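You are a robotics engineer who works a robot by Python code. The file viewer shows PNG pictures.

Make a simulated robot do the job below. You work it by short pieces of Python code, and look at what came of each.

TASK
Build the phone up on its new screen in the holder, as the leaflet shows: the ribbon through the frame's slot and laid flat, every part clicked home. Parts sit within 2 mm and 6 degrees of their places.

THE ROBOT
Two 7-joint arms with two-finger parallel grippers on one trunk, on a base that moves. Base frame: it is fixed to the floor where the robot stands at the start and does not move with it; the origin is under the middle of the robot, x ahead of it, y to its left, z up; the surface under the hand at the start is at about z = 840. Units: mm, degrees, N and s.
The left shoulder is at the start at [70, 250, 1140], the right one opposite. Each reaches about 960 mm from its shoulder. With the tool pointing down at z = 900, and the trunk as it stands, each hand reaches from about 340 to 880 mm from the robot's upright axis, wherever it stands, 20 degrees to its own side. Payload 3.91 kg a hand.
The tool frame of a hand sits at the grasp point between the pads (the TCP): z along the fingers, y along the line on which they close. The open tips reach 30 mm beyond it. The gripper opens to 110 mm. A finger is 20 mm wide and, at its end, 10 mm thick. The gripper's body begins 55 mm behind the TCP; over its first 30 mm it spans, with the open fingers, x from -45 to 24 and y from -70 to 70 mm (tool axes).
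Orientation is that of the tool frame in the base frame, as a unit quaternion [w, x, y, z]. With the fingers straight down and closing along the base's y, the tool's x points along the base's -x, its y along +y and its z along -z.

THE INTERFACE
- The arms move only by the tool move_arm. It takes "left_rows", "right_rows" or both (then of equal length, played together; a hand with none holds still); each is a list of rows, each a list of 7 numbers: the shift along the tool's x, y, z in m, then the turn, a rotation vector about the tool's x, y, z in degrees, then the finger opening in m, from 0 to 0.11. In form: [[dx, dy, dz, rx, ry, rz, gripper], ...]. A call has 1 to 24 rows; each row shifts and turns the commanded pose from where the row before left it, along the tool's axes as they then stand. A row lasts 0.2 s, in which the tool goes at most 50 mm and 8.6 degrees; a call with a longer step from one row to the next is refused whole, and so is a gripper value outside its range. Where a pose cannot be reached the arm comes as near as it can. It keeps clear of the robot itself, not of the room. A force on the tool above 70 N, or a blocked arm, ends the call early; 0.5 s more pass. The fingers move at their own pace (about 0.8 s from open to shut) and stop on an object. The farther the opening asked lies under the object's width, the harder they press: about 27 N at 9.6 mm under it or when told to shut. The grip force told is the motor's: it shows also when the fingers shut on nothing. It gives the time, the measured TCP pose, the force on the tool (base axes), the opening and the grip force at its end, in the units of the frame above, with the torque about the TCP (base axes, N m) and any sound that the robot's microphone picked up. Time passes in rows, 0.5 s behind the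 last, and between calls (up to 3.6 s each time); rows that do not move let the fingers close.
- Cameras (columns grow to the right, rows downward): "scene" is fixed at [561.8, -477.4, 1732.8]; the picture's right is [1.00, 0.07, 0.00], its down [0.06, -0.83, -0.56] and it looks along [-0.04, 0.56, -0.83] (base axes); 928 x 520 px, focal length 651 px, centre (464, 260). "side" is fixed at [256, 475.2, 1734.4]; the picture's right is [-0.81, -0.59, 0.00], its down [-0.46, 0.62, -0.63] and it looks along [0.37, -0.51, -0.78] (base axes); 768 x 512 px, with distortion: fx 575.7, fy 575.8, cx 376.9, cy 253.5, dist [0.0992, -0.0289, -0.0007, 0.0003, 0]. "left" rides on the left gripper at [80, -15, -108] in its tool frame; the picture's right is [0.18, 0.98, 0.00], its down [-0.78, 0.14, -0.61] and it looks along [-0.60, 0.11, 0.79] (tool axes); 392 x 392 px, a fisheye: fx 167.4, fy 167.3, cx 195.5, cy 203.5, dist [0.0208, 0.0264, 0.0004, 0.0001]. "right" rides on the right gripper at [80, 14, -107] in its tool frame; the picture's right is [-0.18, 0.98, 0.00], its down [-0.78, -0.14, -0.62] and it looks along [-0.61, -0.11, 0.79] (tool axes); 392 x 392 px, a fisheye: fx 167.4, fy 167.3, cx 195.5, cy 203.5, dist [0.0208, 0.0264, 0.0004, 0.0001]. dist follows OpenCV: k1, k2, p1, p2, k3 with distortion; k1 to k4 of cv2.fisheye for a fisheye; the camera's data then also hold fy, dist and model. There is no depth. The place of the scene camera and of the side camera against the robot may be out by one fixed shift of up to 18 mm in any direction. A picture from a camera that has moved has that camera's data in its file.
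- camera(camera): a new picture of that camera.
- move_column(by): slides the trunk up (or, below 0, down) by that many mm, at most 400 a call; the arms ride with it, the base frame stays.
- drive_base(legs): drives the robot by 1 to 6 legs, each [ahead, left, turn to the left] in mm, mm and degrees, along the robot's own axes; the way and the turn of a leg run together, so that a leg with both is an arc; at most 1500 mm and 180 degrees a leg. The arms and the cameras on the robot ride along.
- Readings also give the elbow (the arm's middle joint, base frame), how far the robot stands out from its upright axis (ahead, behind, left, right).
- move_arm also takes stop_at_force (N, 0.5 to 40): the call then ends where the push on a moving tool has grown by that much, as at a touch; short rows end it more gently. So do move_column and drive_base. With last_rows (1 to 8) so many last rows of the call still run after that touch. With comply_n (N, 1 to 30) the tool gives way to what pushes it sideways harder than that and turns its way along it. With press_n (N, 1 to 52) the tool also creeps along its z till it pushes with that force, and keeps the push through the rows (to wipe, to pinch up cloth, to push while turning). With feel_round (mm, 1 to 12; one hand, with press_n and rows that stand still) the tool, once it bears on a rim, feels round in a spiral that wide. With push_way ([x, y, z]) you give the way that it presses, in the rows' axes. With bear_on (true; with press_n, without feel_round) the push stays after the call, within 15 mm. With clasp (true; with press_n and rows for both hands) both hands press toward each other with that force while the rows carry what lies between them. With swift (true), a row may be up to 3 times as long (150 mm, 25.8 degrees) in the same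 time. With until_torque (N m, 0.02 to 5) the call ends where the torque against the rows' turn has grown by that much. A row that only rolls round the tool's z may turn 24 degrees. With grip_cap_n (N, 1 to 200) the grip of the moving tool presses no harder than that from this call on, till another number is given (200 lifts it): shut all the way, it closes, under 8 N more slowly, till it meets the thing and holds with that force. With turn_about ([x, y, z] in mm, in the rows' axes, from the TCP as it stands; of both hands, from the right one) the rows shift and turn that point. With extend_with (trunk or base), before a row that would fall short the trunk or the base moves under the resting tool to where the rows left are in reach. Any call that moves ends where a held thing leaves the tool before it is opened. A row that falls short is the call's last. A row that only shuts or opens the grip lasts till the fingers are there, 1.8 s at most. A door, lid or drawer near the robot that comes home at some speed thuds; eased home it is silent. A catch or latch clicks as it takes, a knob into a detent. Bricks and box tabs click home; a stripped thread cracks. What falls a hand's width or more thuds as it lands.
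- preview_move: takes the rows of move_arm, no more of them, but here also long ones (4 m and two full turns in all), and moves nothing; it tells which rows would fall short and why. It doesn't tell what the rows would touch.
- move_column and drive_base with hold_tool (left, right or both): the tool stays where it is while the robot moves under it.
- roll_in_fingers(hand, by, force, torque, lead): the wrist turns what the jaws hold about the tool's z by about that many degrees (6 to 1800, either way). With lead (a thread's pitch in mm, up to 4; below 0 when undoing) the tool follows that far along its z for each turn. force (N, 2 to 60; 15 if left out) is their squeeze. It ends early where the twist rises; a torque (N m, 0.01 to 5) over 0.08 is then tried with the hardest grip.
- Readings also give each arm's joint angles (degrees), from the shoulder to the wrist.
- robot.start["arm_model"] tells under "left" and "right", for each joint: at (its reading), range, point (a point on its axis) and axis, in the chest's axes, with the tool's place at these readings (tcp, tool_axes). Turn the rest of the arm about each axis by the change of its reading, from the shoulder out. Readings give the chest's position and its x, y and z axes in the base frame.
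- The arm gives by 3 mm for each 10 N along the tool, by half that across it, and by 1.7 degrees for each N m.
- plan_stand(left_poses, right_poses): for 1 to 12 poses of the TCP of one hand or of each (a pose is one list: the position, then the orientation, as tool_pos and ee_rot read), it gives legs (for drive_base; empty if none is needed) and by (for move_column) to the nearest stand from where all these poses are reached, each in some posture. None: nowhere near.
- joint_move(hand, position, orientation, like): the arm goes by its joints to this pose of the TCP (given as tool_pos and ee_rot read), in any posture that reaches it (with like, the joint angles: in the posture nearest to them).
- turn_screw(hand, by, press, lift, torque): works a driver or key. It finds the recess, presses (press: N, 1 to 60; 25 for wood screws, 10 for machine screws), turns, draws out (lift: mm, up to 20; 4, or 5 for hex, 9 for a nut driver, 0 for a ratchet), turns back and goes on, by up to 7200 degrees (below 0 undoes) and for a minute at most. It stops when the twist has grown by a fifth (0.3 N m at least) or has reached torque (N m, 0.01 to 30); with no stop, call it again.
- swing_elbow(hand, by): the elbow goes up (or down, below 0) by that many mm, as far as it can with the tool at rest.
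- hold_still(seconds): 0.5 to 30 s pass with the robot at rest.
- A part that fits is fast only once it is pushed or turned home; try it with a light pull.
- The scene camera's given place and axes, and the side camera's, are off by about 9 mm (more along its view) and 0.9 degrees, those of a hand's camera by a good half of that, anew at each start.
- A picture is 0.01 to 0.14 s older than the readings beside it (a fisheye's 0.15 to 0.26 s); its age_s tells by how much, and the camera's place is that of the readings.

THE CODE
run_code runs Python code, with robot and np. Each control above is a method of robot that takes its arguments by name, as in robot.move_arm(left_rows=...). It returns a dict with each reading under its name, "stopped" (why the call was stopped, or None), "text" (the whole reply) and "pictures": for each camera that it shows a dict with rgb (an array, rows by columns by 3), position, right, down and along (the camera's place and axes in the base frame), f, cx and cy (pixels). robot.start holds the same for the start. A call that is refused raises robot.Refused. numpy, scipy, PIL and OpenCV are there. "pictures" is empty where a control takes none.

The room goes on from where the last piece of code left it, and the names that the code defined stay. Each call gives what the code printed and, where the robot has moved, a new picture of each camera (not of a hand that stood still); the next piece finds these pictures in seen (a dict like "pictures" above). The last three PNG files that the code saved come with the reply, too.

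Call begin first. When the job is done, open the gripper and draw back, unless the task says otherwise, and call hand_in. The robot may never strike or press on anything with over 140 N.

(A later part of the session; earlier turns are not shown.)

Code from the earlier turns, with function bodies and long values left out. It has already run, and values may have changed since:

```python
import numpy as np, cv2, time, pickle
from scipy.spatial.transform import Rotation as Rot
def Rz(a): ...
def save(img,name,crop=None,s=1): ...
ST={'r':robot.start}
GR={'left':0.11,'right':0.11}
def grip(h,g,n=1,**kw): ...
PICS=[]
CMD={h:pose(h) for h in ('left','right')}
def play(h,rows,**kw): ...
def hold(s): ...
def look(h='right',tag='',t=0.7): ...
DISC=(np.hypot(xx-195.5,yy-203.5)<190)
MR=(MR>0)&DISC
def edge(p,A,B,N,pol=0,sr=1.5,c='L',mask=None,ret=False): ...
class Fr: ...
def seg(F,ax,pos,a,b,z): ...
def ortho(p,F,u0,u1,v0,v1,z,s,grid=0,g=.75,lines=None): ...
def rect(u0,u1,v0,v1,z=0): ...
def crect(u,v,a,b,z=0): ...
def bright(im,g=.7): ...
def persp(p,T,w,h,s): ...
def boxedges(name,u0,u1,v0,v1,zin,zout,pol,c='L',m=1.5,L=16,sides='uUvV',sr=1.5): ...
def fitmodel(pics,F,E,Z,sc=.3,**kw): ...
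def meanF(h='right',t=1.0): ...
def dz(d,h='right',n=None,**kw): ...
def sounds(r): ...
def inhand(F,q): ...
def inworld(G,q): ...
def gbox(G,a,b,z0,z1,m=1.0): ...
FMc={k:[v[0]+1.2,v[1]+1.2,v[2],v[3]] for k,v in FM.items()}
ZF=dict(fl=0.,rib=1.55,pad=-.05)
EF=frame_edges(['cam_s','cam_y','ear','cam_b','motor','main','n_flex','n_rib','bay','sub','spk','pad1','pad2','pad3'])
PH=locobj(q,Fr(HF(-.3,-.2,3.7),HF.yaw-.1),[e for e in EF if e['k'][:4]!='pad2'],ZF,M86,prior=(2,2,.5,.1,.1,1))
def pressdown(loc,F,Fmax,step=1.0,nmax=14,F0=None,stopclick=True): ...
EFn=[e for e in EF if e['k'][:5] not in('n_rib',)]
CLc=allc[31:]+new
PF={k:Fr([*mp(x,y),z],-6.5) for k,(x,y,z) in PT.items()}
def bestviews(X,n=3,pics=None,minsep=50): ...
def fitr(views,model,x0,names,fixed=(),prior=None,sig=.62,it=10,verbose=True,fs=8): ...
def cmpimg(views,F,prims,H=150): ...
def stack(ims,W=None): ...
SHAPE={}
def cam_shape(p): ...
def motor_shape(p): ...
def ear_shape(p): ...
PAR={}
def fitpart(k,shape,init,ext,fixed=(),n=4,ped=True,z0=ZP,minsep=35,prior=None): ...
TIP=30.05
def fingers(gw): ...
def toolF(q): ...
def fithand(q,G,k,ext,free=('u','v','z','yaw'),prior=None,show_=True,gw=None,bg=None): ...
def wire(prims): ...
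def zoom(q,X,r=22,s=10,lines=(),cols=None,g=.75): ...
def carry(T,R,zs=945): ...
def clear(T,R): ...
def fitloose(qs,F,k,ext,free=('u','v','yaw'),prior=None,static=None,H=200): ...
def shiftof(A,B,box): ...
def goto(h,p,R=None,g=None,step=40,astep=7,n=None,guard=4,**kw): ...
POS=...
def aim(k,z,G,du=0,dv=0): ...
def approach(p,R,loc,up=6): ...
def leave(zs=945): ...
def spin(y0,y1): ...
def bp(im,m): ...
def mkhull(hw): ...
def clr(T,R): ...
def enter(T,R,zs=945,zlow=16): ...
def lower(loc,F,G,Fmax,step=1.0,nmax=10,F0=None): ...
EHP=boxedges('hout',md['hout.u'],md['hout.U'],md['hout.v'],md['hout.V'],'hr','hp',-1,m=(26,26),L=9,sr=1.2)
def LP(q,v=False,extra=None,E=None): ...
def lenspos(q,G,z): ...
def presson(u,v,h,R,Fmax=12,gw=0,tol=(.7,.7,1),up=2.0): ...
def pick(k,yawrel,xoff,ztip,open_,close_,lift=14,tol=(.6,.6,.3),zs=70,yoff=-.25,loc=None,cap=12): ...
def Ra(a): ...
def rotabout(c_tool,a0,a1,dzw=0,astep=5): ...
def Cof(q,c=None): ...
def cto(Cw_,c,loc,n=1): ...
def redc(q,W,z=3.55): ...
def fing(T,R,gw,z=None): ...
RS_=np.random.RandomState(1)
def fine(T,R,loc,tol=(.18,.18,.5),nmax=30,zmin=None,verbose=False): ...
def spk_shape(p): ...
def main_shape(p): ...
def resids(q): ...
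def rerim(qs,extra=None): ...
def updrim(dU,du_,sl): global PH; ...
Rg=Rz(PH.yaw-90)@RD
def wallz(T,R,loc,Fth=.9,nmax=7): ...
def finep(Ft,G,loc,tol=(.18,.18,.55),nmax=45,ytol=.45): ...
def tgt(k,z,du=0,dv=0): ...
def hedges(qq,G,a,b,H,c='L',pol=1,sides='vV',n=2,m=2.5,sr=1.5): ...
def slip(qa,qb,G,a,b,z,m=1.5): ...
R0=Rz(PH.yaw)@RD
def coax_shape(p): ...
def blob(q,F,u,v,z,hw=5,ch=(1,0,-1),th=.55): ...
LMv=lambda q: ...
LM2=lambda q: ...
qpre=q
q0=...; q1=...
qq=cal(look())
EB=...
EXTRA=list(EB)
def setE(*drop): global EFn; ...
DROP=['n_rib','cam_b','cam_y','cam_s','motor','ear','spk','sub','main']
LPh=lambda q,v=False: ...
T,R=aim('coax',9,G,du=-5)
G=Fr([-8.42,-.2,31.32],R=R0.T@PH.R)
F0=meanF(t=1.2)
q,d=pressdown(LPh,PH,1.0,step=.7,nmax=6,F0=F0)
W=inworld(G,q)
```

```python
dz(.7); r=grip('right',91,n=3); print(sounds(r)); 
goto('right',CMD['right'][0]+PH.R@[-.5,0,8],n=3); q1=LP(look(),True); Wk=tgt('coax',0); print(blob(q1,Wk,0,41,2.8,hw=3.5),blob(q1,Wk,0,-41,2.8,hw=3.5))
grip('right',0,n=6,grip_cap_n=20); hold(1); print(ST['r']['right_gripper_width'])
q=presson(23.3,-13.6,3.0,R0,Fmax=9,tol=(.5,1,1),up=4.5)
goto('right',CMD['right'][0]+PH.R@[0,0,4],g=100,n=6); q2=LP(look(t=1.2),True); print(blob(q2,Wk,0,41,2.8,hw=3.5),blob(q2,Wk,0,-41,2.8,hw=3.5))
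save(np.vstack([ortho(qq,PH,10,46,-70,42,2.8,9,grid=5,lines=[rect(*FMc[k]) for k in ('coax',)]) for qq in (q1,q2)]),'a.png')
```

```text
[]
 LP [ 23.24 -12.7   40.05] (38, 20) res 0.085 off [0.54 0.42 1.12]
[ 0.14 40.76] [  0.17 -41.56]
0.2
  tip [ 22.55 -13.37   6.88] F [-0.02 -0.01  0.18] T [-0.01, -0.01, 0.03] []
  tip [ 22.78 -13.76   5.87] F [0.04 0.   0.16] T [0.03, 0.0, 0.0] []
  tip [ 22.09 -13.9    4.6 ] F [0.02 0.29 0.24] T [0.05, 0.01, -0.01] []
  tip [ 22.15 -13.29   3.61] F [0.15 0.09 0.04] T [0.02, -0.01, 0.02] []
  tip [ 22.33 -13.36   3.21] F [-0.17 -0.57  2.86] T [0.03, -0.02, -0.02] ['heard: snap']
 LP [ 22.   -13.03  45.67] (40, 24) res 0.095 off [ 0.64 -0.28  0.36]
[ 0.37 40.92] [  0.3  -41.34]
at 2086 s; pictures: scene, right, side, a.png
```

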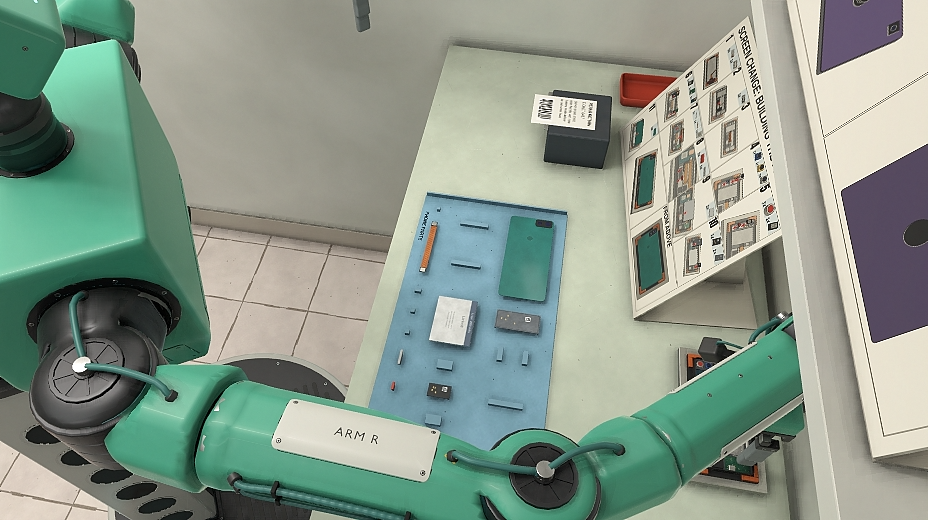

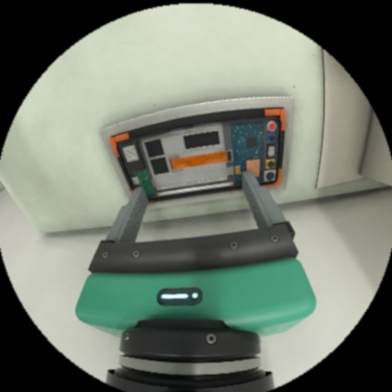

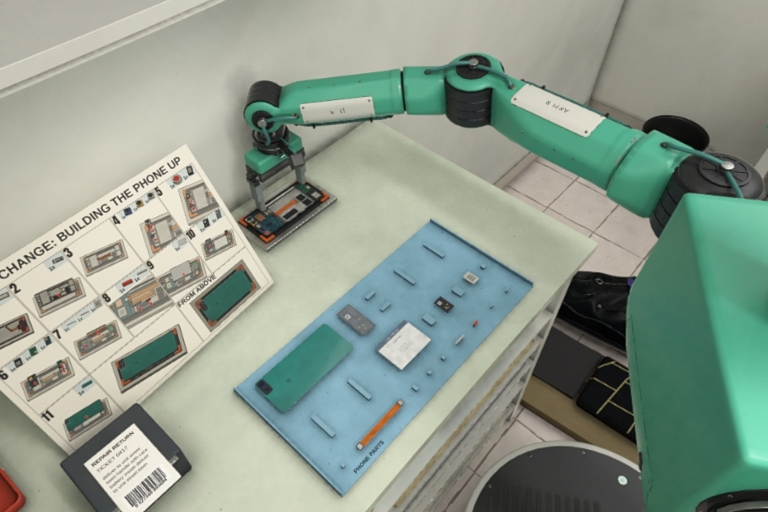

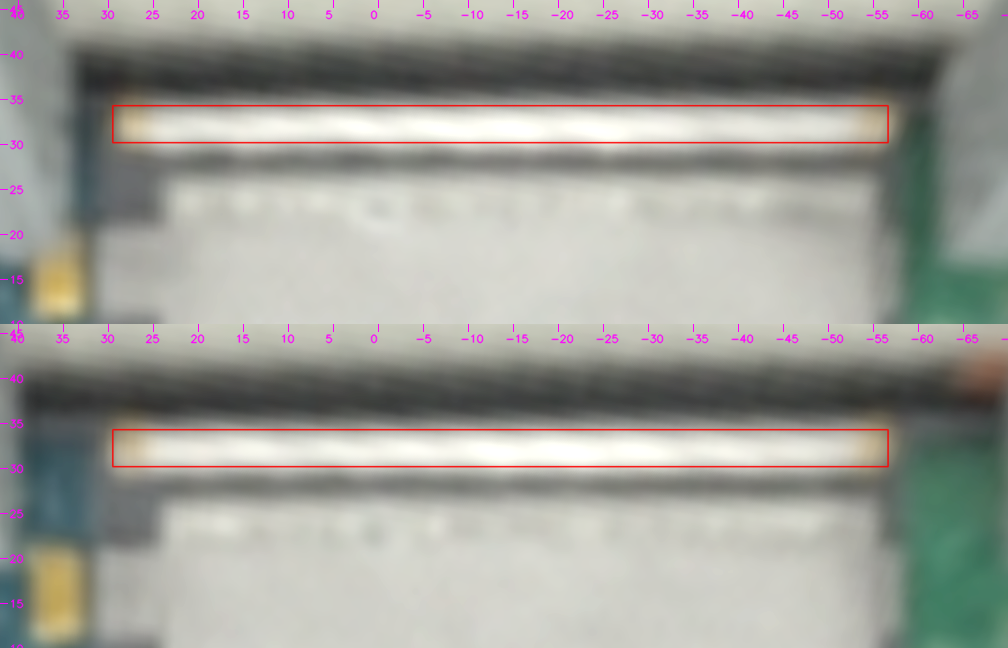

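View /workdir/runs/start0/panel9.png

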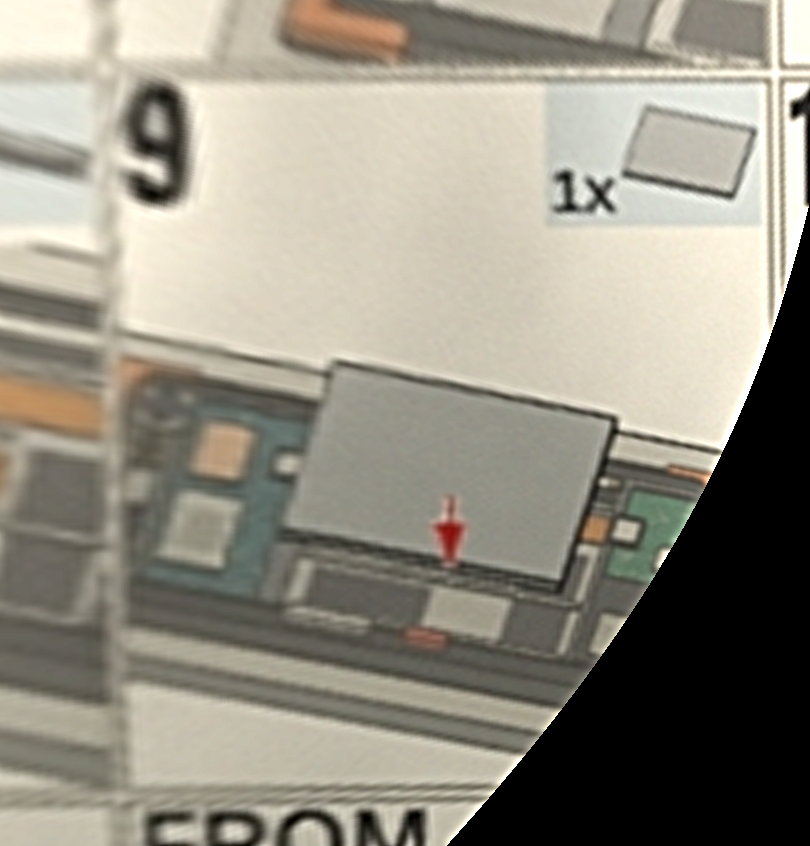

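View /workdir/runs/start0/panel10.png

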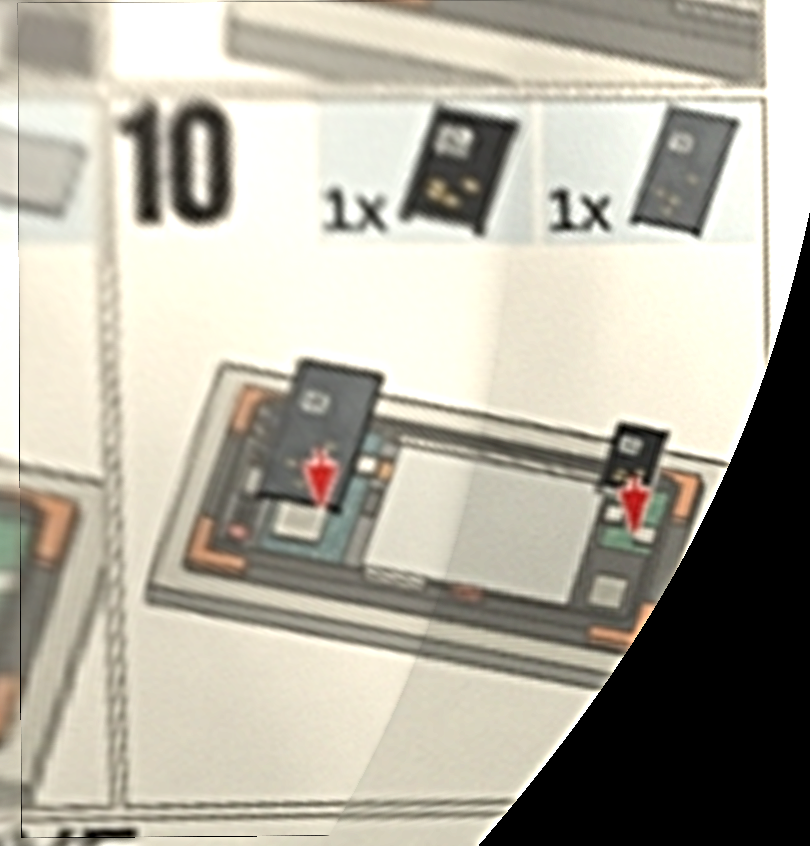

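```python
leave()
F=Fr([*PF['flex'].o[:2],851.05],-6.5)
idx=[i for i,p in enumerate(CLc) if min(np.linalg.norm(p['position']-F(0,s*48,0)) for s in (1,0,-1))<135]; print([(i,F.inv(CLc[i]['position']).round().tolist()) for i in idx])
ims=[]
for vv in (47.8,-48.6):
    ii=bestviews(F(0,vv,2),5,minsep=25); print(vv,ii)
    ims.append(np.hstack([bright(persp(CLc[i],F(0,vv,1.5),22,22,11)) for i in ii]))
save(stack(ims),'a.png')
E=boxedges('s',-5,5,-40,40,'st','sb',1,c='R',m=2,L=12,sides='uU',sr=1.5)
fitmodel([CLc[i] for i in idx],F,E,dict(st=.7,sb=0.),masks=[MR]*len(idx))
E=boxedges('l',-4.1,4.1,47.8-3.8,47.8+3.8,'ct','ct',1,c='L',m=1.2,sr=1.2)+boxedges('r',-4.1,4.1,-48.6-3.8,-48.6+3.8,'ct','ct',1,c='L',m=1.2,sr=1.2)
fitmodel([CLc[i] for i in idx],F,E,dict(ct=2.5),masks=[MR]*len(idx))
```

```text
[(0, [39.0, -57.0, 73.0]), (1, [36.0, -17.0, 73.0]), (2, [37.0, 29.0, 74.0]), (3, [36.0, 76.0, 74.0]), (4, [-0.0, 76.0, 74.0]), (5, [0.0, 29.0, 74.0]), (6, [-0.0, -16.0, 74.0]), (7, [-1.0, -61.0, 75.0]), (8, [70.0, 131.0, 73.0]), (9, [70.0, 71.0, 74.0]), (10, [71.0, 12.0, 74.0]), (11, [-19.0, 121.0, 73.0]), (12, [-17.0, 20.0, 73.0]), (13, [-18.0, -59.0, 75.0]), (14, [-17.0, -130.0, 74.0]), (15, [55.0, -92.0, 74.0]), (20, [94.0, 8.0, 73.0]), (21, [39.0, 42.0, 73.0]), (22, [36.0, -54.0, 73.0]), (23, [37.0, -133.0, 74.0]), (42, [108.0, 60.0, 76.0])]
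47.8 [21, 11, 8, 17]
-48.6 [22, 12, 10, 33]
n 70 res 0.047 yaw -6.34 {'sb': 0.15, 'st': 0.59} {'s.U': 4.75, 's.u': -5.09}
n 37 res 0.038 yaw -6.3 {'ct': 2.25} {'l.U': 3.55, 'l.V': 51.22, 'l.u': -4.42, 'l.v': 44.26, 'r.U': 3.5, 'r.V': -44.66, 'r.u': -4.35, 'r.v': -51.68}
at 2089 s; pictures: scene, right, side, a.png
```

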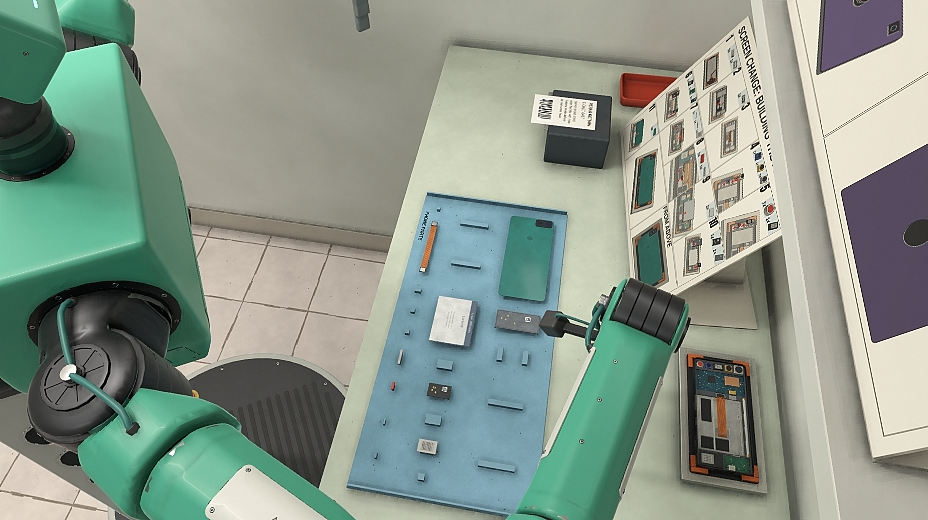

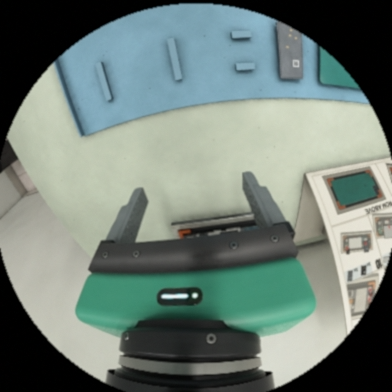

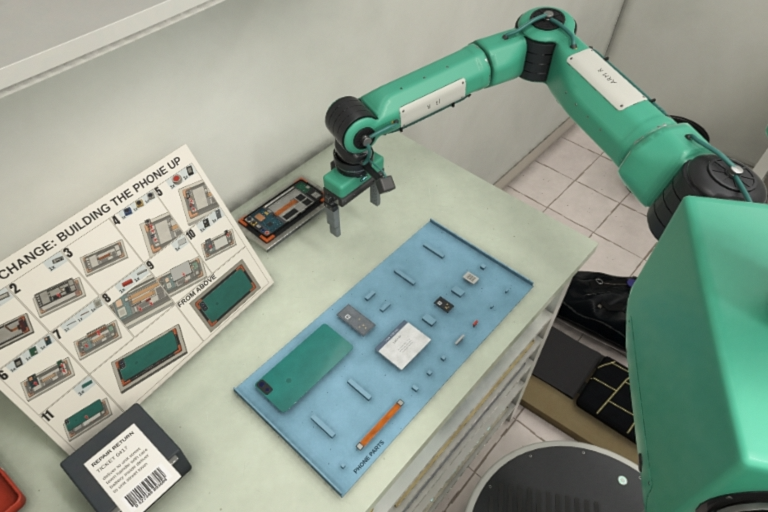

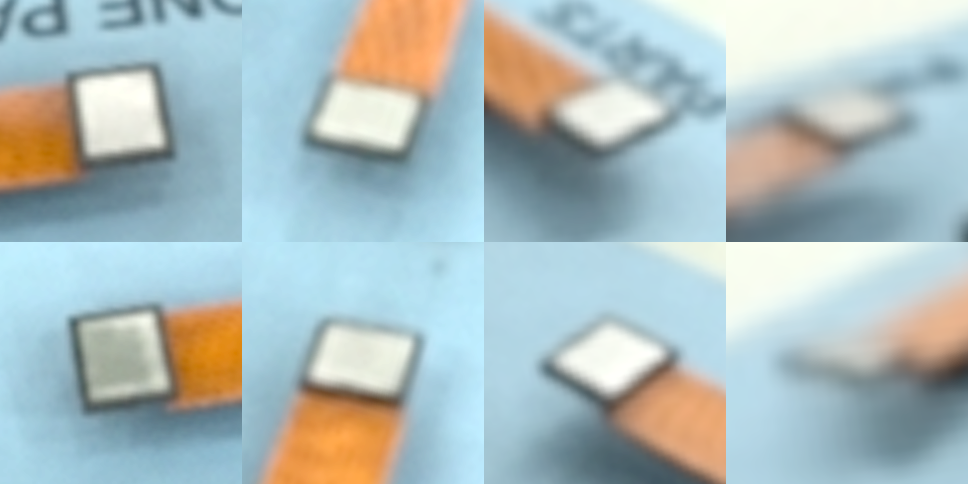

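```python
from PIL import Image
P8=np.array(Image.open('panel8.png').convert('RGB')); P9=np.array(Image.open('panel9.png').convert('RGB'))
def gridzoom(P,x0,y0,x1,y1,s,step=20):
    im=cv2.resize(P[y0:y1,x0:x1],None,fx=s,fy=s,interpolation=cv2.INTER_CUBIC).copy()
    for x in range((x0//step+1)*step,x1,step):
        X=int((x-x0+.5)*s); cv2.line(im,(X,0),(X,8),(255,0,255),1); cv2.putText(im,str(x),(X-12,20),0,.38,(255,0,255),1,cv2.LINE_AA)
        for y in range((y0//step+1)*step,y1,step): cv2.circle(im,(X,int((y-y0+.5)*s)),1,(255,0,255),-1)
    for y in range((y0//step+1)*step,y1,step):
        Y=int((y-y0+.5)*s); cv2.putText(im,str(y),(2,Y+4),0,.38,(255,0,255),1,cv2.LINE_AA)
    return im
save(gridzoom(P8,100,235,460,575,3),'a.png'); save(gridzoom(P9,120,360,720,680,2),'b.png')
```

```text
at 2089 s; pictures: a.png, b.png
```

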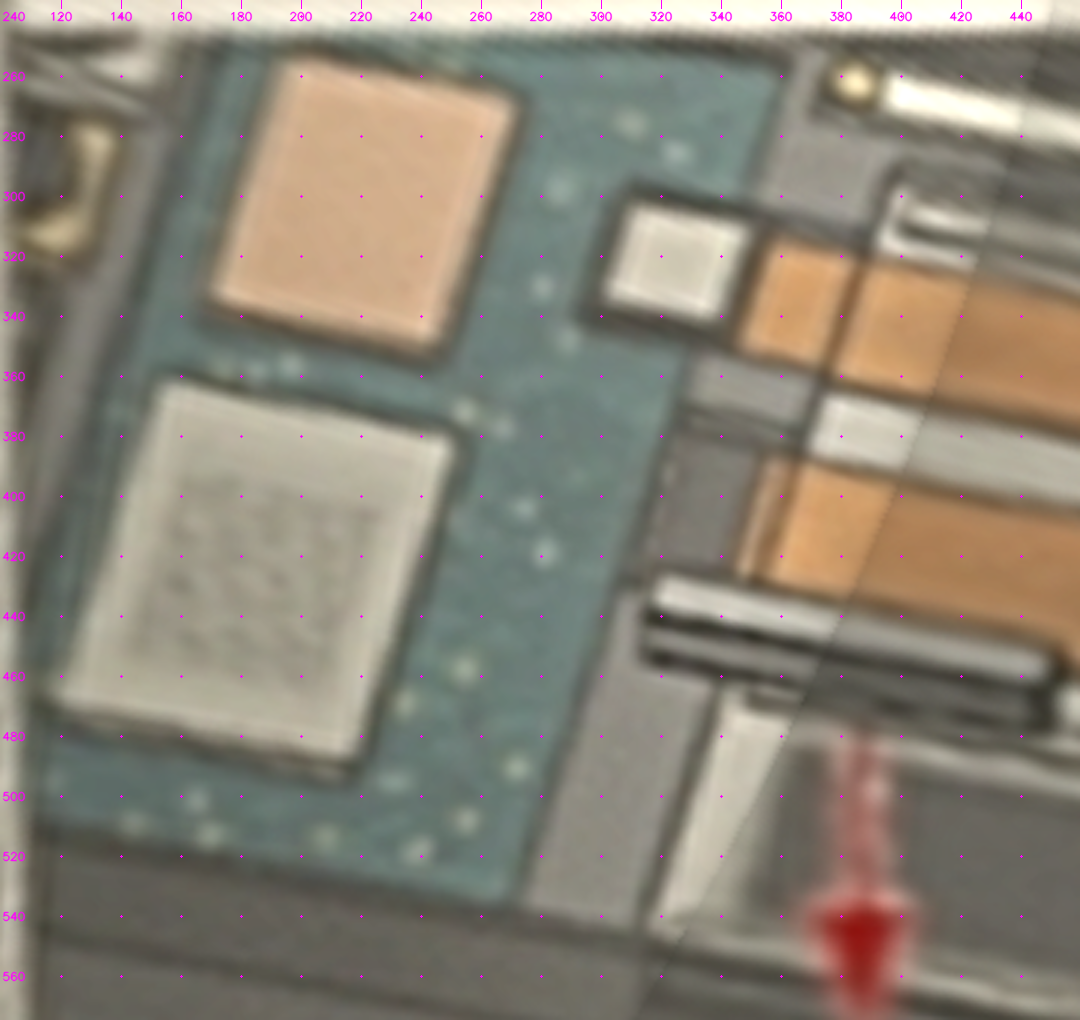

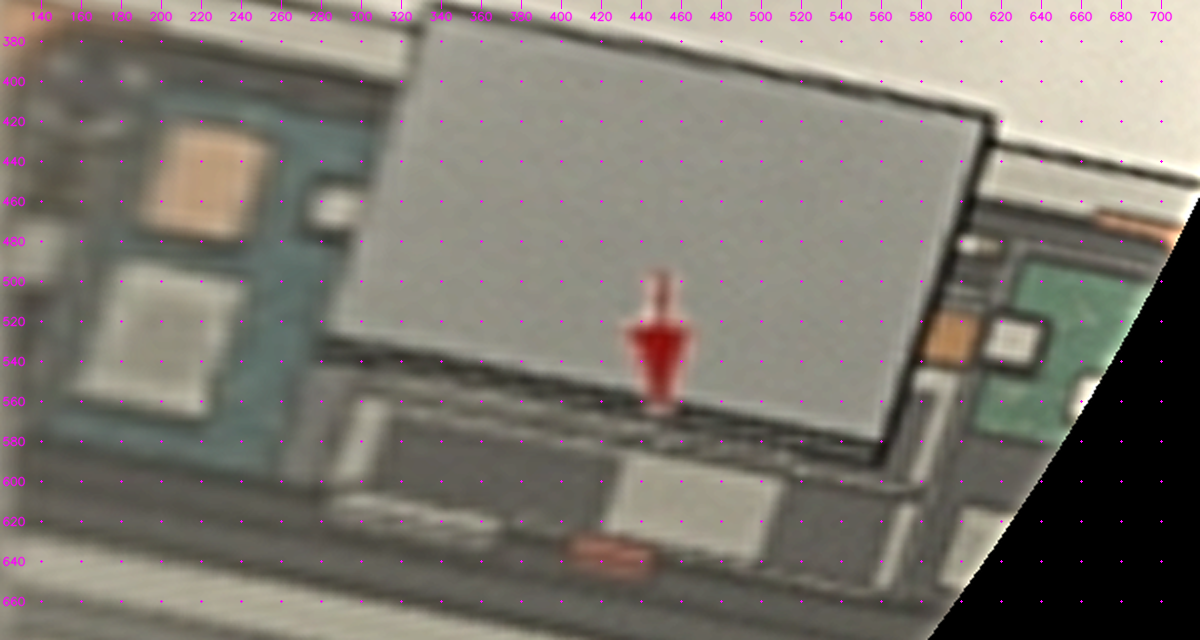

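```python
POS['flex']=(17.17,-13.45); POS['shield']=(-12.1,51.9)
PF['flex']=Fr(F(-.22,-.21,0.05),-6.32)
def flex_shape(p): return [('box',0,0,9.85,87.5,0,.5),('box',0,47.95,9.6,8.6,1.3,2.2),('box',0,-47.95,9.6,8.6,1.3,2.2),('dec',0,47.95,7.9,7,2.2),('dec',0,-47.95,7.9,7,2.2)]
SHAPE['flex']=flex_shape; PAR['flex']={}
grip('right',30); spin(-6.6,-96.4)
G,q0,q1=pick('flex',-90,0,-1.0,17,0,lift=12,tol=(.7,.35,.3),cap=5)
ims=[]
for qq in (q0,q1):
    if qq is None: continue
    W=inworld(G,qq); ims.append(np.hstack([zoom(qq,W(0,10,1),r=60,s=4,lines=[W(l) for l in wire(SHAPE['flex'](PAR['flex']))]),zoom(qq,W(0,10,1),r=60,s=4)]))
save(stack(ims),'a.png'); print(G.R)
```

```text
above [ 0.79  0.38 -8.27]
  fine ok after 1 err(tool) [ 0.74  0.19 -0.06]
 right p [481.5 158.8 880. ] rot [  0.13   0.13 -96.24] F [-0.9 -0.9 -0.5] w 9.5 g 5.9 |  
G [ 0.95 -0.02 28.96] tips above bottom -1.0858813676436085
 right p [481.8 160.2 891.6] rot [  0.13   0.13 -96.24] F [-0.1 -0.7  0.6] w 9.5 g 6.3 |  
[[-0.  1.  0.]
 [ 1.  0. -0.]
 [-0.  0. -1.]]
at 2112 s; pictures: scene, right, side, a.png
```

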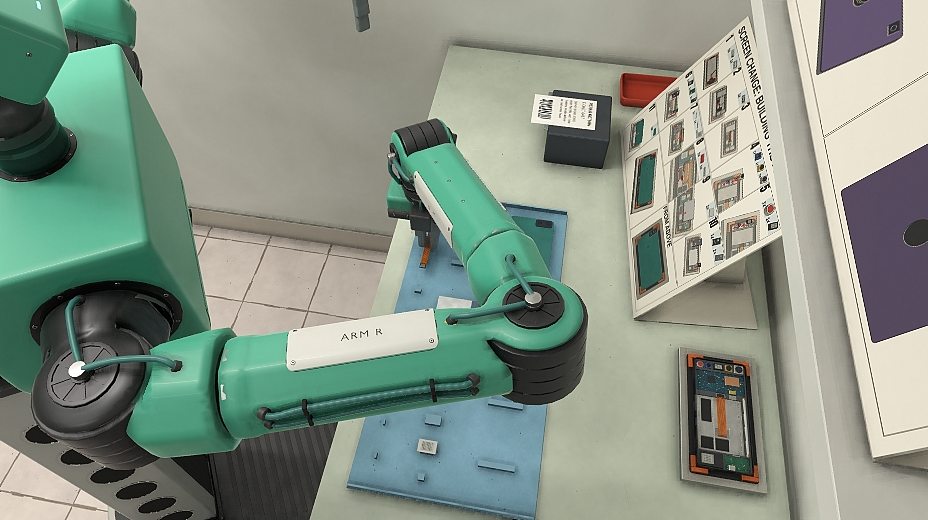

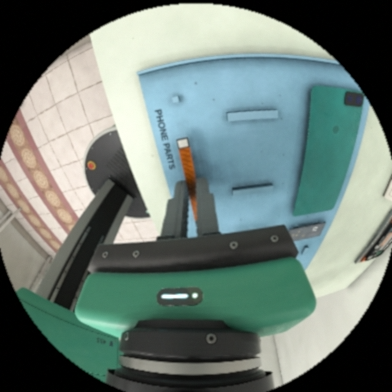

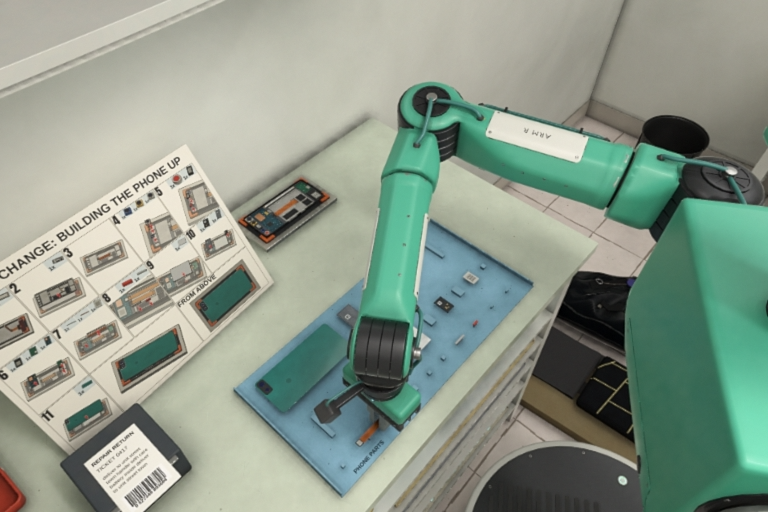

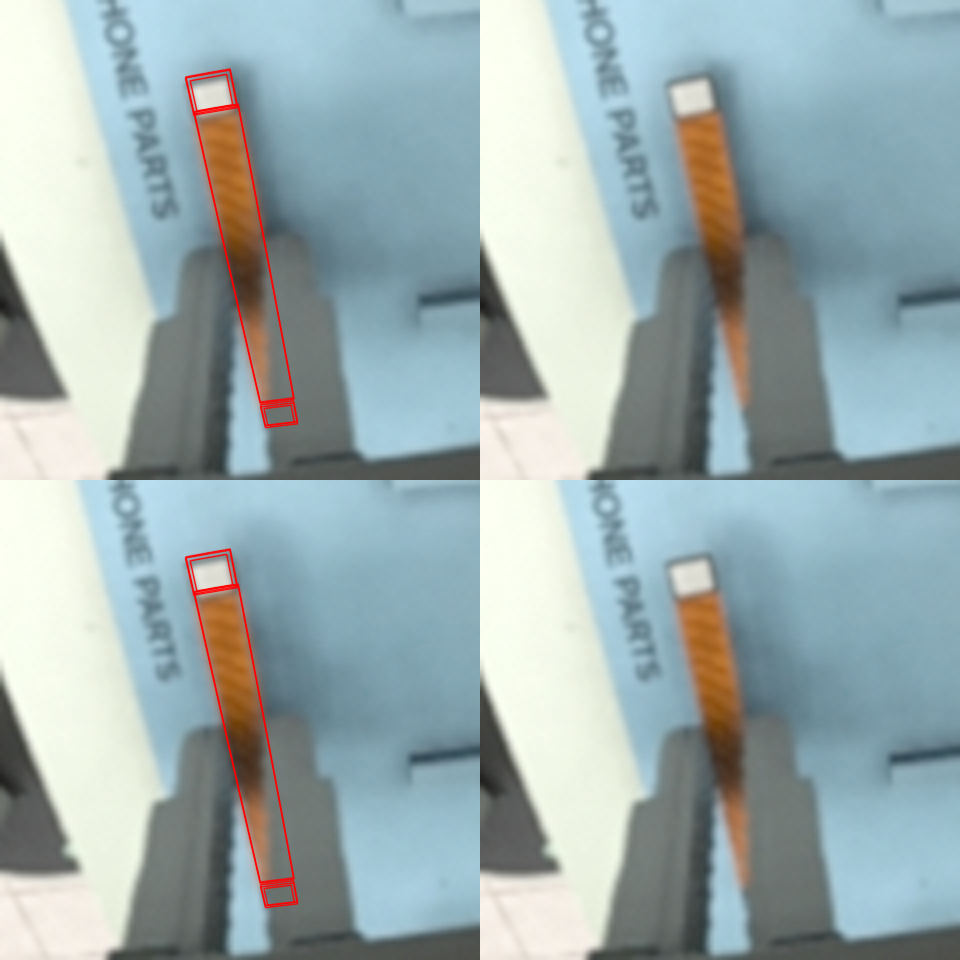

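```python
def flexmeas(qq,G):
    W=inworld(G,qq); out=[]
    for a,b in ((-30,-18),(12,22),(22,32),(32,42)):
        r=[edge(qq,*seg(W,'u',s*4.8,a,b,.3),-s,1.3,'R',DISC) for s in (-1,1)]
        out.append([None if m is None else round(float(m[0]),2) for m in r])
    c=[edge(qq,*seg(W,ax,pos,a,b,2.2),pol,1.6,'L',DISC) for ax,pos,a,b,pol in (('u',-3.95,45.5,50.5,1),('u',3.95,45.5,50.5,-1),('v',44.45,-3,3,1),('v',51.45,-3,3,-1))]
    return out,[None if m is None else round(float(m[0]),2) for m in c]
G=Fr([0.1,-.2,28.96],R=Rg.T@PH.R)
for qq in (q0,q1): print(flexmeas(qq,G))
LPh=lambda q,v=False:LP(q,v,extra=[gbox(G,9.8,105,0,2.3)])
T,R=aim('flex',9,G); print(PH.inv(T),clr(T,R))
enter(T+[0,0,6],R,zlow=14)
approach(T,R,LPh,up=3)
q=LPh(look(),True); resids(q); W=inworld(G,q); print(PH.inv(W.o),W.yaw-PH.yaw,flexmeas(q,G))
save(np.vstack([ortho(q,PH,-5,40,-75,65,1.5,7,grid=5,lines=[rect(*FMc[k]) for k in ('coax','n_flex','bay')]),ortho(q,W,-12,12,-62,78,.5,7,grid=5,lines=[crect(0,0,9.6,87.5),crect(0,47.95,7.9,7)])]),'a.png')
```

```text
([[-0.16, None], [-0.16, 0.38], [-0.16, 0.41], [-0.18, 0.34]], [0.21, 0.32, -0.11, -0.4])
([[-0.11, None], [-0.04, 0.23], [-0.12, 0.3], [-0.15, 0.21]], [0.21, 0.19, -0.12, -0.48])
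[ 17.37 -13.55  37.96] (np.float64(61.484577155917165), np.float64(18.62999999999998))
approach [-0.06 -0.21 -4.08]
 LP [ 17.75 -13.74  37.17] (42, 9) res 0.078 off [ 0.99 -1.27  0.98]
   bay.u [0.29, 0.16, -0.11, 0.01, 0.01, 0.09]
   bay.V [-0.14, -0.08, -0.44]
   pad1.u [-0.12, -0.13]
   pad1.U [-0.18, -0.15]
   pad1.v [-0.11]
   pad1.V [-0.34]
   pad3.u [-0.23]
   cu.u [0.04]
   cu.U [0.14]
   cu.v [-0.19]
   cu.V [0.1]
   k.U [0.01]
   k.v [0.04]
   k.V [-0.08]
   hout.u [0.06, 0.11, 0.05, -0.04, 0.09, -0.0, 0.03, 0.14, 0.03, 0.12, 0.08, 0.09, 0.14, 0.1]
   hout.U [-0.17, -0.06, -0.1, -0.02, -0.02, 0.05, 0.01, -0.02, -0.06, -0.02, -0.03, -0.11, -0.05, -0.03]
   hout.V [0.23, 0.21, 0.22, 0.28]
[ 17.45 -13.57   8.21] -0.06675750587586027 ([[-0.27, None], [-0.22, 0.44], [-0.2, 0.5], [-0.26, 0.53]], [-0.3, 0.6, 0.02, -0.54])
at 2125 s; pictures: scene, right, side, a.png
```

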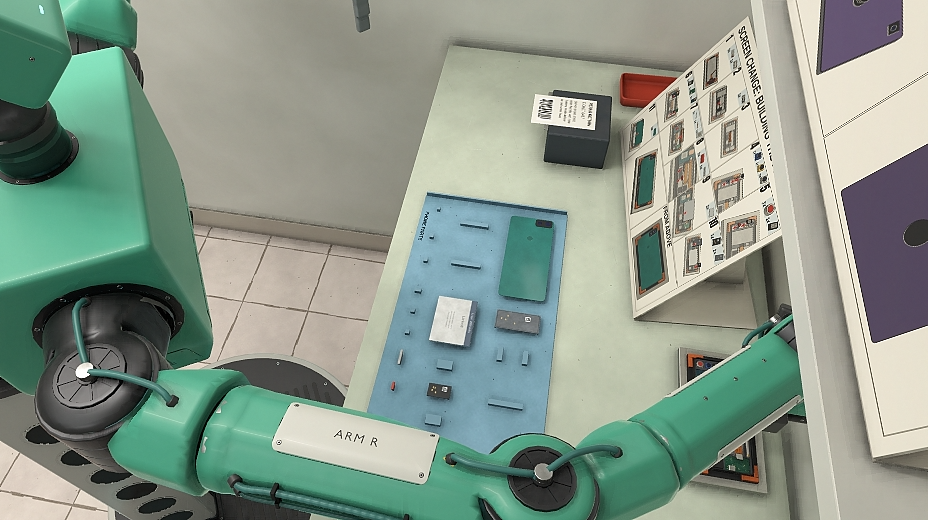

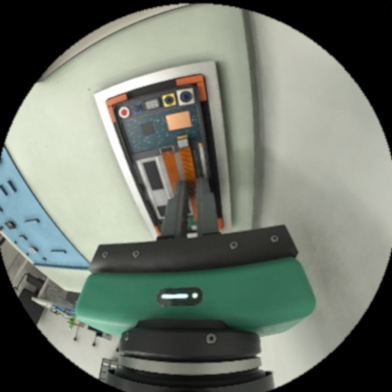

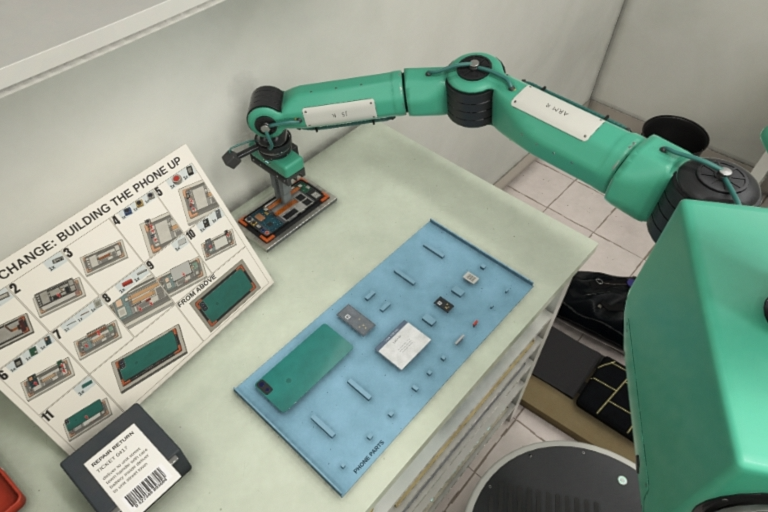

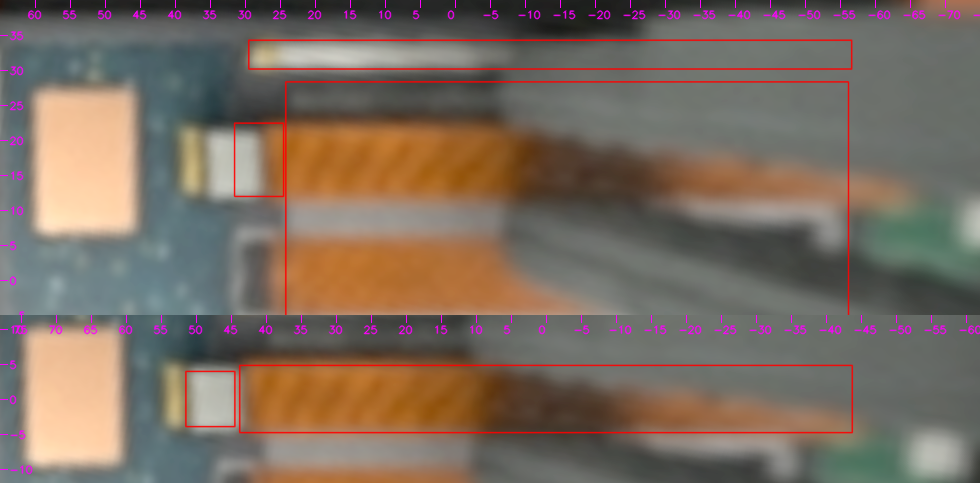

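```python
G=Fr([-.15,-.08,28.96],R=Rg.T@PH.R)
cand=[p_ for p_ in PICS[600:] if p_['cam']=='right' and PH.inv(p_['tp'])[1]<-80 and abs(PH.inv(p_['tp'])[0])<40]
ims=[]
for p_ in cand[-8:]:
    r=LP(p_,E=[e for e in EF if e['k'].split('.')[0] not in DROP[:-1]]+EHP)
    out=[]
    for (a,b) in ((25.5,30.5),(-58.3,-56.7)):
        for z in (1.6,):
            m=[edge(r,*seg(PH,'u',pos,a,b,z),pol,1.5,'L',DISC) for pos,pol in ((11.93,1),(22.41,-1))]; out.append([None if x is None else round(float(x[0]),2) for x in m])
    print(p_['id'],PH.inv(r['position']).round(),out); ims.append(ortho(r,PH,5,30,-68,-46,1.6,10,grid=5,lines=[rect(11.93,22.41,-59,-56)]))
save(np.hstack(ims),'a.png')
```

```text
747 [  0.   3. 155.] [[-0.09, -0.0], [-0.26, -0.25]]
748 [  2.   3. 156.] [[-0.09, -0.04], [0.48, -0.18]]
756 [  8.  -0. 159.] [[0.09, 0.0], [None, 0.23]]
819 [ 34.   2. 156.] [[0.55, 0.21], [0.21, 0.32]]
820 [ 34.   2. 156.] [[0.64, 0.24], [0.14, 0.02]]
829 [ 29.  -3. 161.] [[0.48, 0.12], [0.03, 0.37]]
at 2125 s; pictures: a.png
```

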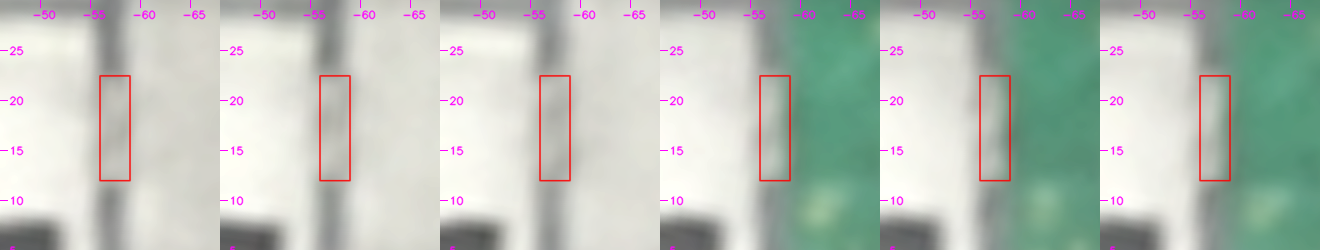

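```python
def finep(Ft,G,loc,tol=(.18,.18,.55),nmax=45,ytol=.45,acc=None,verbose=False):
    offs=[]; yo=[]; tol=np.array(tol,float); log=[]
    def good(et,ey,k=1): return (np.abs(et)<tol*k).all() and abs(ey)<ytol*k and (acc is None or acc(et/k,ey/k))
    def yawof(R): return np.degrees(Rot.from_matrix(R@R_in.T).as_rotvec()[2])
    R_in=CMD['right'][1]
    for i in range(nmax):
        q=loc(look(t=1.3)); W=inworld(G,q); e=Ft.o-W.o; et=Ft.R.T@e; ey=(Ft.yaw-W.yaw+180)%360-180; log.append(np.round(np.r_[et,ey],2).tolist())
        if good(et,ey):
            play('right',[[0,0,0,0,0,0,GR['right']]]); q=loc(look(t=1.0)); W=inworld(G,q); et=Ft.R.T@(Ft.o-W.o); ey=(Ft.yaw-W.yaw+180)%360-180
            if good(et,ey,1.15):
                print('  finep ok after',i,'err',et,'yaw %.2f'%ey)
                if verbose: print(log)
                return q,True
        p,Rc=CMD['right']; offs.append(p+e); o=np.array(offs[-8:]); m=np.median(o,0) if len(o)>2 else o.mean(0)
        d=RS_.uniform(-1,1,3)*[.3,.3,.2]*(i>0); Rn=Rc
        if abs(ey)>ytol*.7:
            yo.append(yawof(Rc)+ey); yt=np.mean(yo[-4:])+RS_.uniform(-.08,.08); Rn=Rz(yt)@R_in
            if abs(ey)<.8: goto('right',m+d,Rz(RS_.choice([-1,1])*.9)@Rn); hold(.5)
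        goto('right',m+d,Rn)
    q=loc(look(t=1.6)); print('  finep FAILED',log[-12:]); return q,False
POS['flex']=(17.22,-13.45)
q,ok=finep(tgt('flex',6.2),G,LPh,tol=(.6,.8,.7),nmax=6)
F0=meanF(t=1.2); q,d=pressdown(LPh,PH,.9,step=.8,nmax=6,F0=F0); zw=PH.inv(q['Tp'])[2]-TIP; dz(2.2); print(zw,flexmeas(q,G))
q,ok=finep(tgt('flex',zw+.6+1.09),G,LPh,tol=(.2,.4,.55),nmax=60,ytol=.2,acc=lambda e,y:abs(e[0])+42*np.radians(abs(y))<.22,verbose=True)
print('F',meanF(t=1)-F0,flexmeas(q,G))
if ok:
    r=grip('right',13.5,n=2); print(sounds(r)); q1=LP(look(),True)
    dz(8,n=2); goto('right',CMD['right'][0]+PH.R@[0,-70,3],g=45,step=15); q2=LP(look(),True)
    Wk=tgt('flex',0); print(flexmeas(q1,inhand(Wk,q1)),flexmeas(q2,inhand(Wk,q2)))
    save(np.vstack([ortho(qq,Wk,-12,12,-62,62,z,8,grid=5,lines=[crect(0,0,9.6,87.5)] if z<1 else [crect(0,s*47.95,7.9,7) for s in(1,-1)]) for qq in (q1,q2) for z in (.5,2.2)]),'a.png')
```

```text
finep ok after 1 err [-0.41 -0.16  0.06] yaw 0.06
  tip [ 17.82 -13.2    5.04] F [-0.3  -0.22  0.16] T [0.02, -0.01, -0.03] []
  tip [ 18.04 -13.74   3.94] F [-0.31 -0.04 -0.11] T [-0.01, 0.0, -0.04] []
  tip [ 18.09 -13.37   3.44] F [-0.07 -0.76  2.41] T [-0.06, -0.03, 0.01] []
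3.4364915706324375 ([[-0.27, None], [-0.31, 0.22], [-0.31, 0.32], [-0.44, 0.3]], [-0.42, 0.47, 0.3, -0.09])
  finep ok after 11 err [ 0.06  0.28 -0.03] yaw 0.12
[[-0.14, 0.8, 0.11, 0.11], [-0.31, -0.2, 0.19, 0.1], [0.37, -0.05, -0.83, 0.12], [0.29, -0.53, -0.59, 0.13], [-0.98, -0.21, -0.45, 0.12], [-0.08, -0.49, 0.74, 0.13], [-0.61, 0.64, -0.16, 0.11], [-0.6, 0.61, -0.1, 0.1], [0.38, 0.28, -0.21, 0.12], [0.36, 0.29, -0.18, 0.12], [0.09, 0.84, 0.11, 0.12], [0.03, 0.3, 0.07, 0.1]]
F [-0.17  0.04  0.1 ] ([[-0.32, None], [-0.31, 0.25], [-0.34, 0.35], [-0.36, 0.3]], [-0.4, 0.51, 0.26, -0.22])
[]
 LP [ 17.71 -13.26  33.69] (39, 12) res 0.065 off [ 1.31 -0.84  0.42]
 LP [ 18.42 -83.81  44.62] (42, 13) res 0.094 off [ 0.75 -0.64  0.68]
([[0.46, None], [-0.04, -0.03], [-0.04, -0.07], [-0.31, 0.01]], [-0.52, -0.13, -0.27, -0.45]) ([[0.38, 0.2], [-0.02, -0.01], [-0.11, -0.09], [-0.29, -0.11]], [-0.56, -0.17, -0.54, -0.49])
at 2163 s; pictures: scene, right, side, a.png
```

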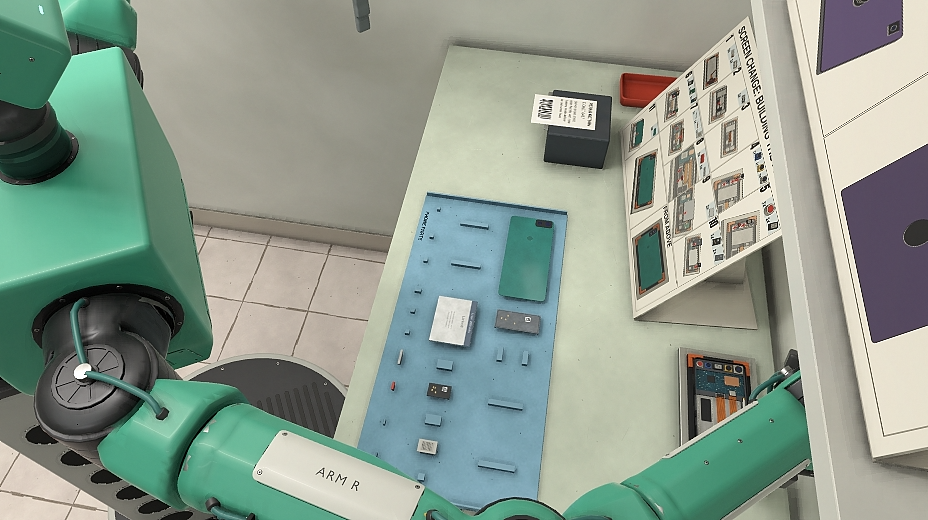

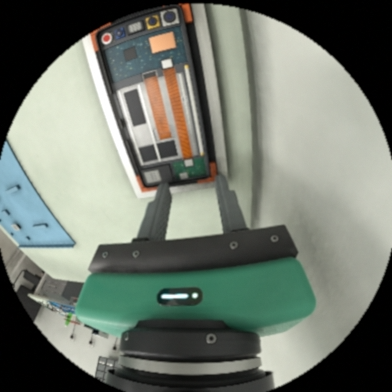

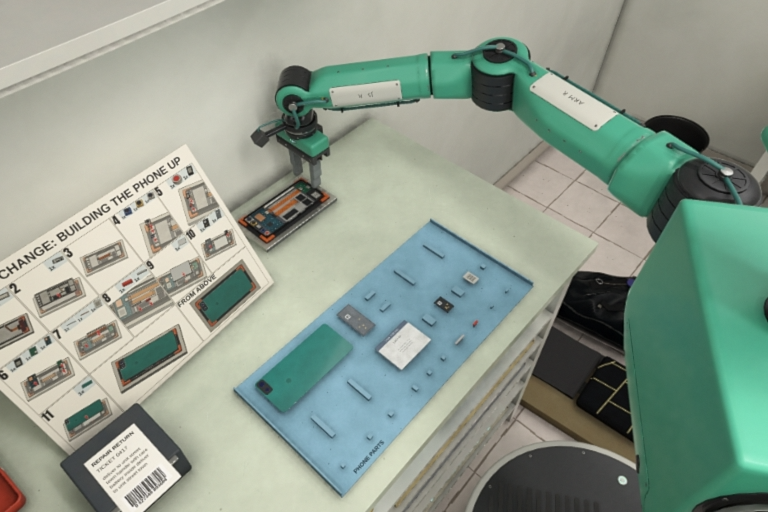

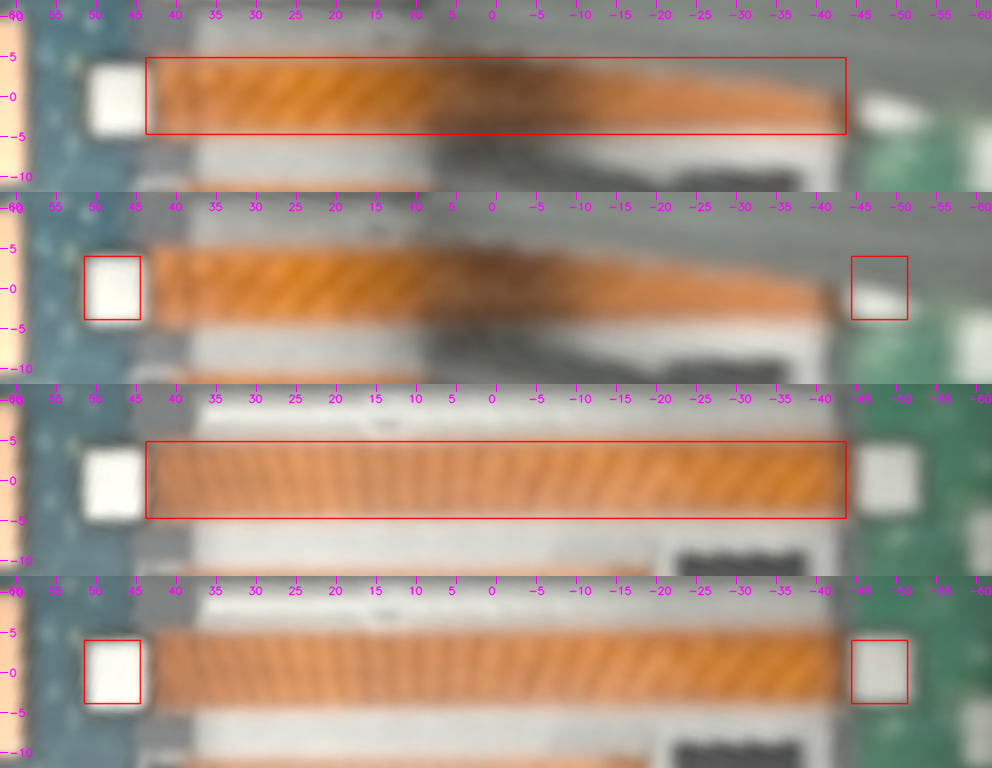

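```python
DROP+=['n_flex']; setE(*DROP)
grip('right',0,n=6,grip_cap_n=20)
q=presson(16.8,-13.45,1.0,Rg,Fmax=7,tol=(1,.5,1),up=4)
goto('right',CMD['right'][0]+PH.R@[0,-72,8],g=45,step=15); q2=LP(look(),True); print(flexmeas(q2,inhand(Wk,q2)))
save(np.vstack([ortho(qq,Wk,-12,12,-62,62,z,8,grid=5,lines=[crect(0,0,9.6,87.5)] if z<1 else [crect(0,s*47.95,7.9,7) for s in(1,-1)]) for qq in (q2,) for z in (.5,2.2)]),'a.png')
```

```text
tip [ 16.77 -13.21   4.02] F [0.04 0.05 0.04] T [-0.02, -0.02, 0.03] []
  tip [ 16.5  -13.96   2.8 ] F [-0.06 -0.27  0.14] T [-0.01, 0.01, 0.0] []
  tip [ 16.66 -13.43   1.63] F [ 0.26 -0.08  0.06] T [0.0, -0.02, 0.0] []
  tip [ 15.78 -13.72   0.8 ] F [ 0.27 -0.31  0.43] T [0.03, 0.04, 0.01] []
  tip [ 15.72 -13.6    0.9 ] F [ 0.18 -0.47  0.2 ] T [-0.01, 0.02, -0.02] []
  tip [ 15.54 -13.64   0.81] F [-0.33  0.07  1.92] T [-0.01, 0.0, -0.02] []
  tip [ 15.49 -13.7    0.85] F [0.26 0.33 2.65] T [-0.01, 0.0, -0.03] []
  tip [ 15.49 -13.7    0.72] F [ 0.6  -0.52  4.71] T [-0.05, 0.05, 0.01] []
  tip [ 15.48 -13.66   0.71] F [ 0.23 -1.15  6.02] T [-0.03, 0.04, 0.02] ['heard: snap']
 LP [ 17.03 -85.38  49.34] (45, 14) res 0.089 off [ 0.93 -0.33  0.82]
([[0.15, -0.05], [-0.25, -0.24], [-0.31, -0.28], [-0.53, -0.26]], [-0.81, -0.36, -0.07, 0.07])
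at 2186 s; pictures: scene, right, side, a.png
```

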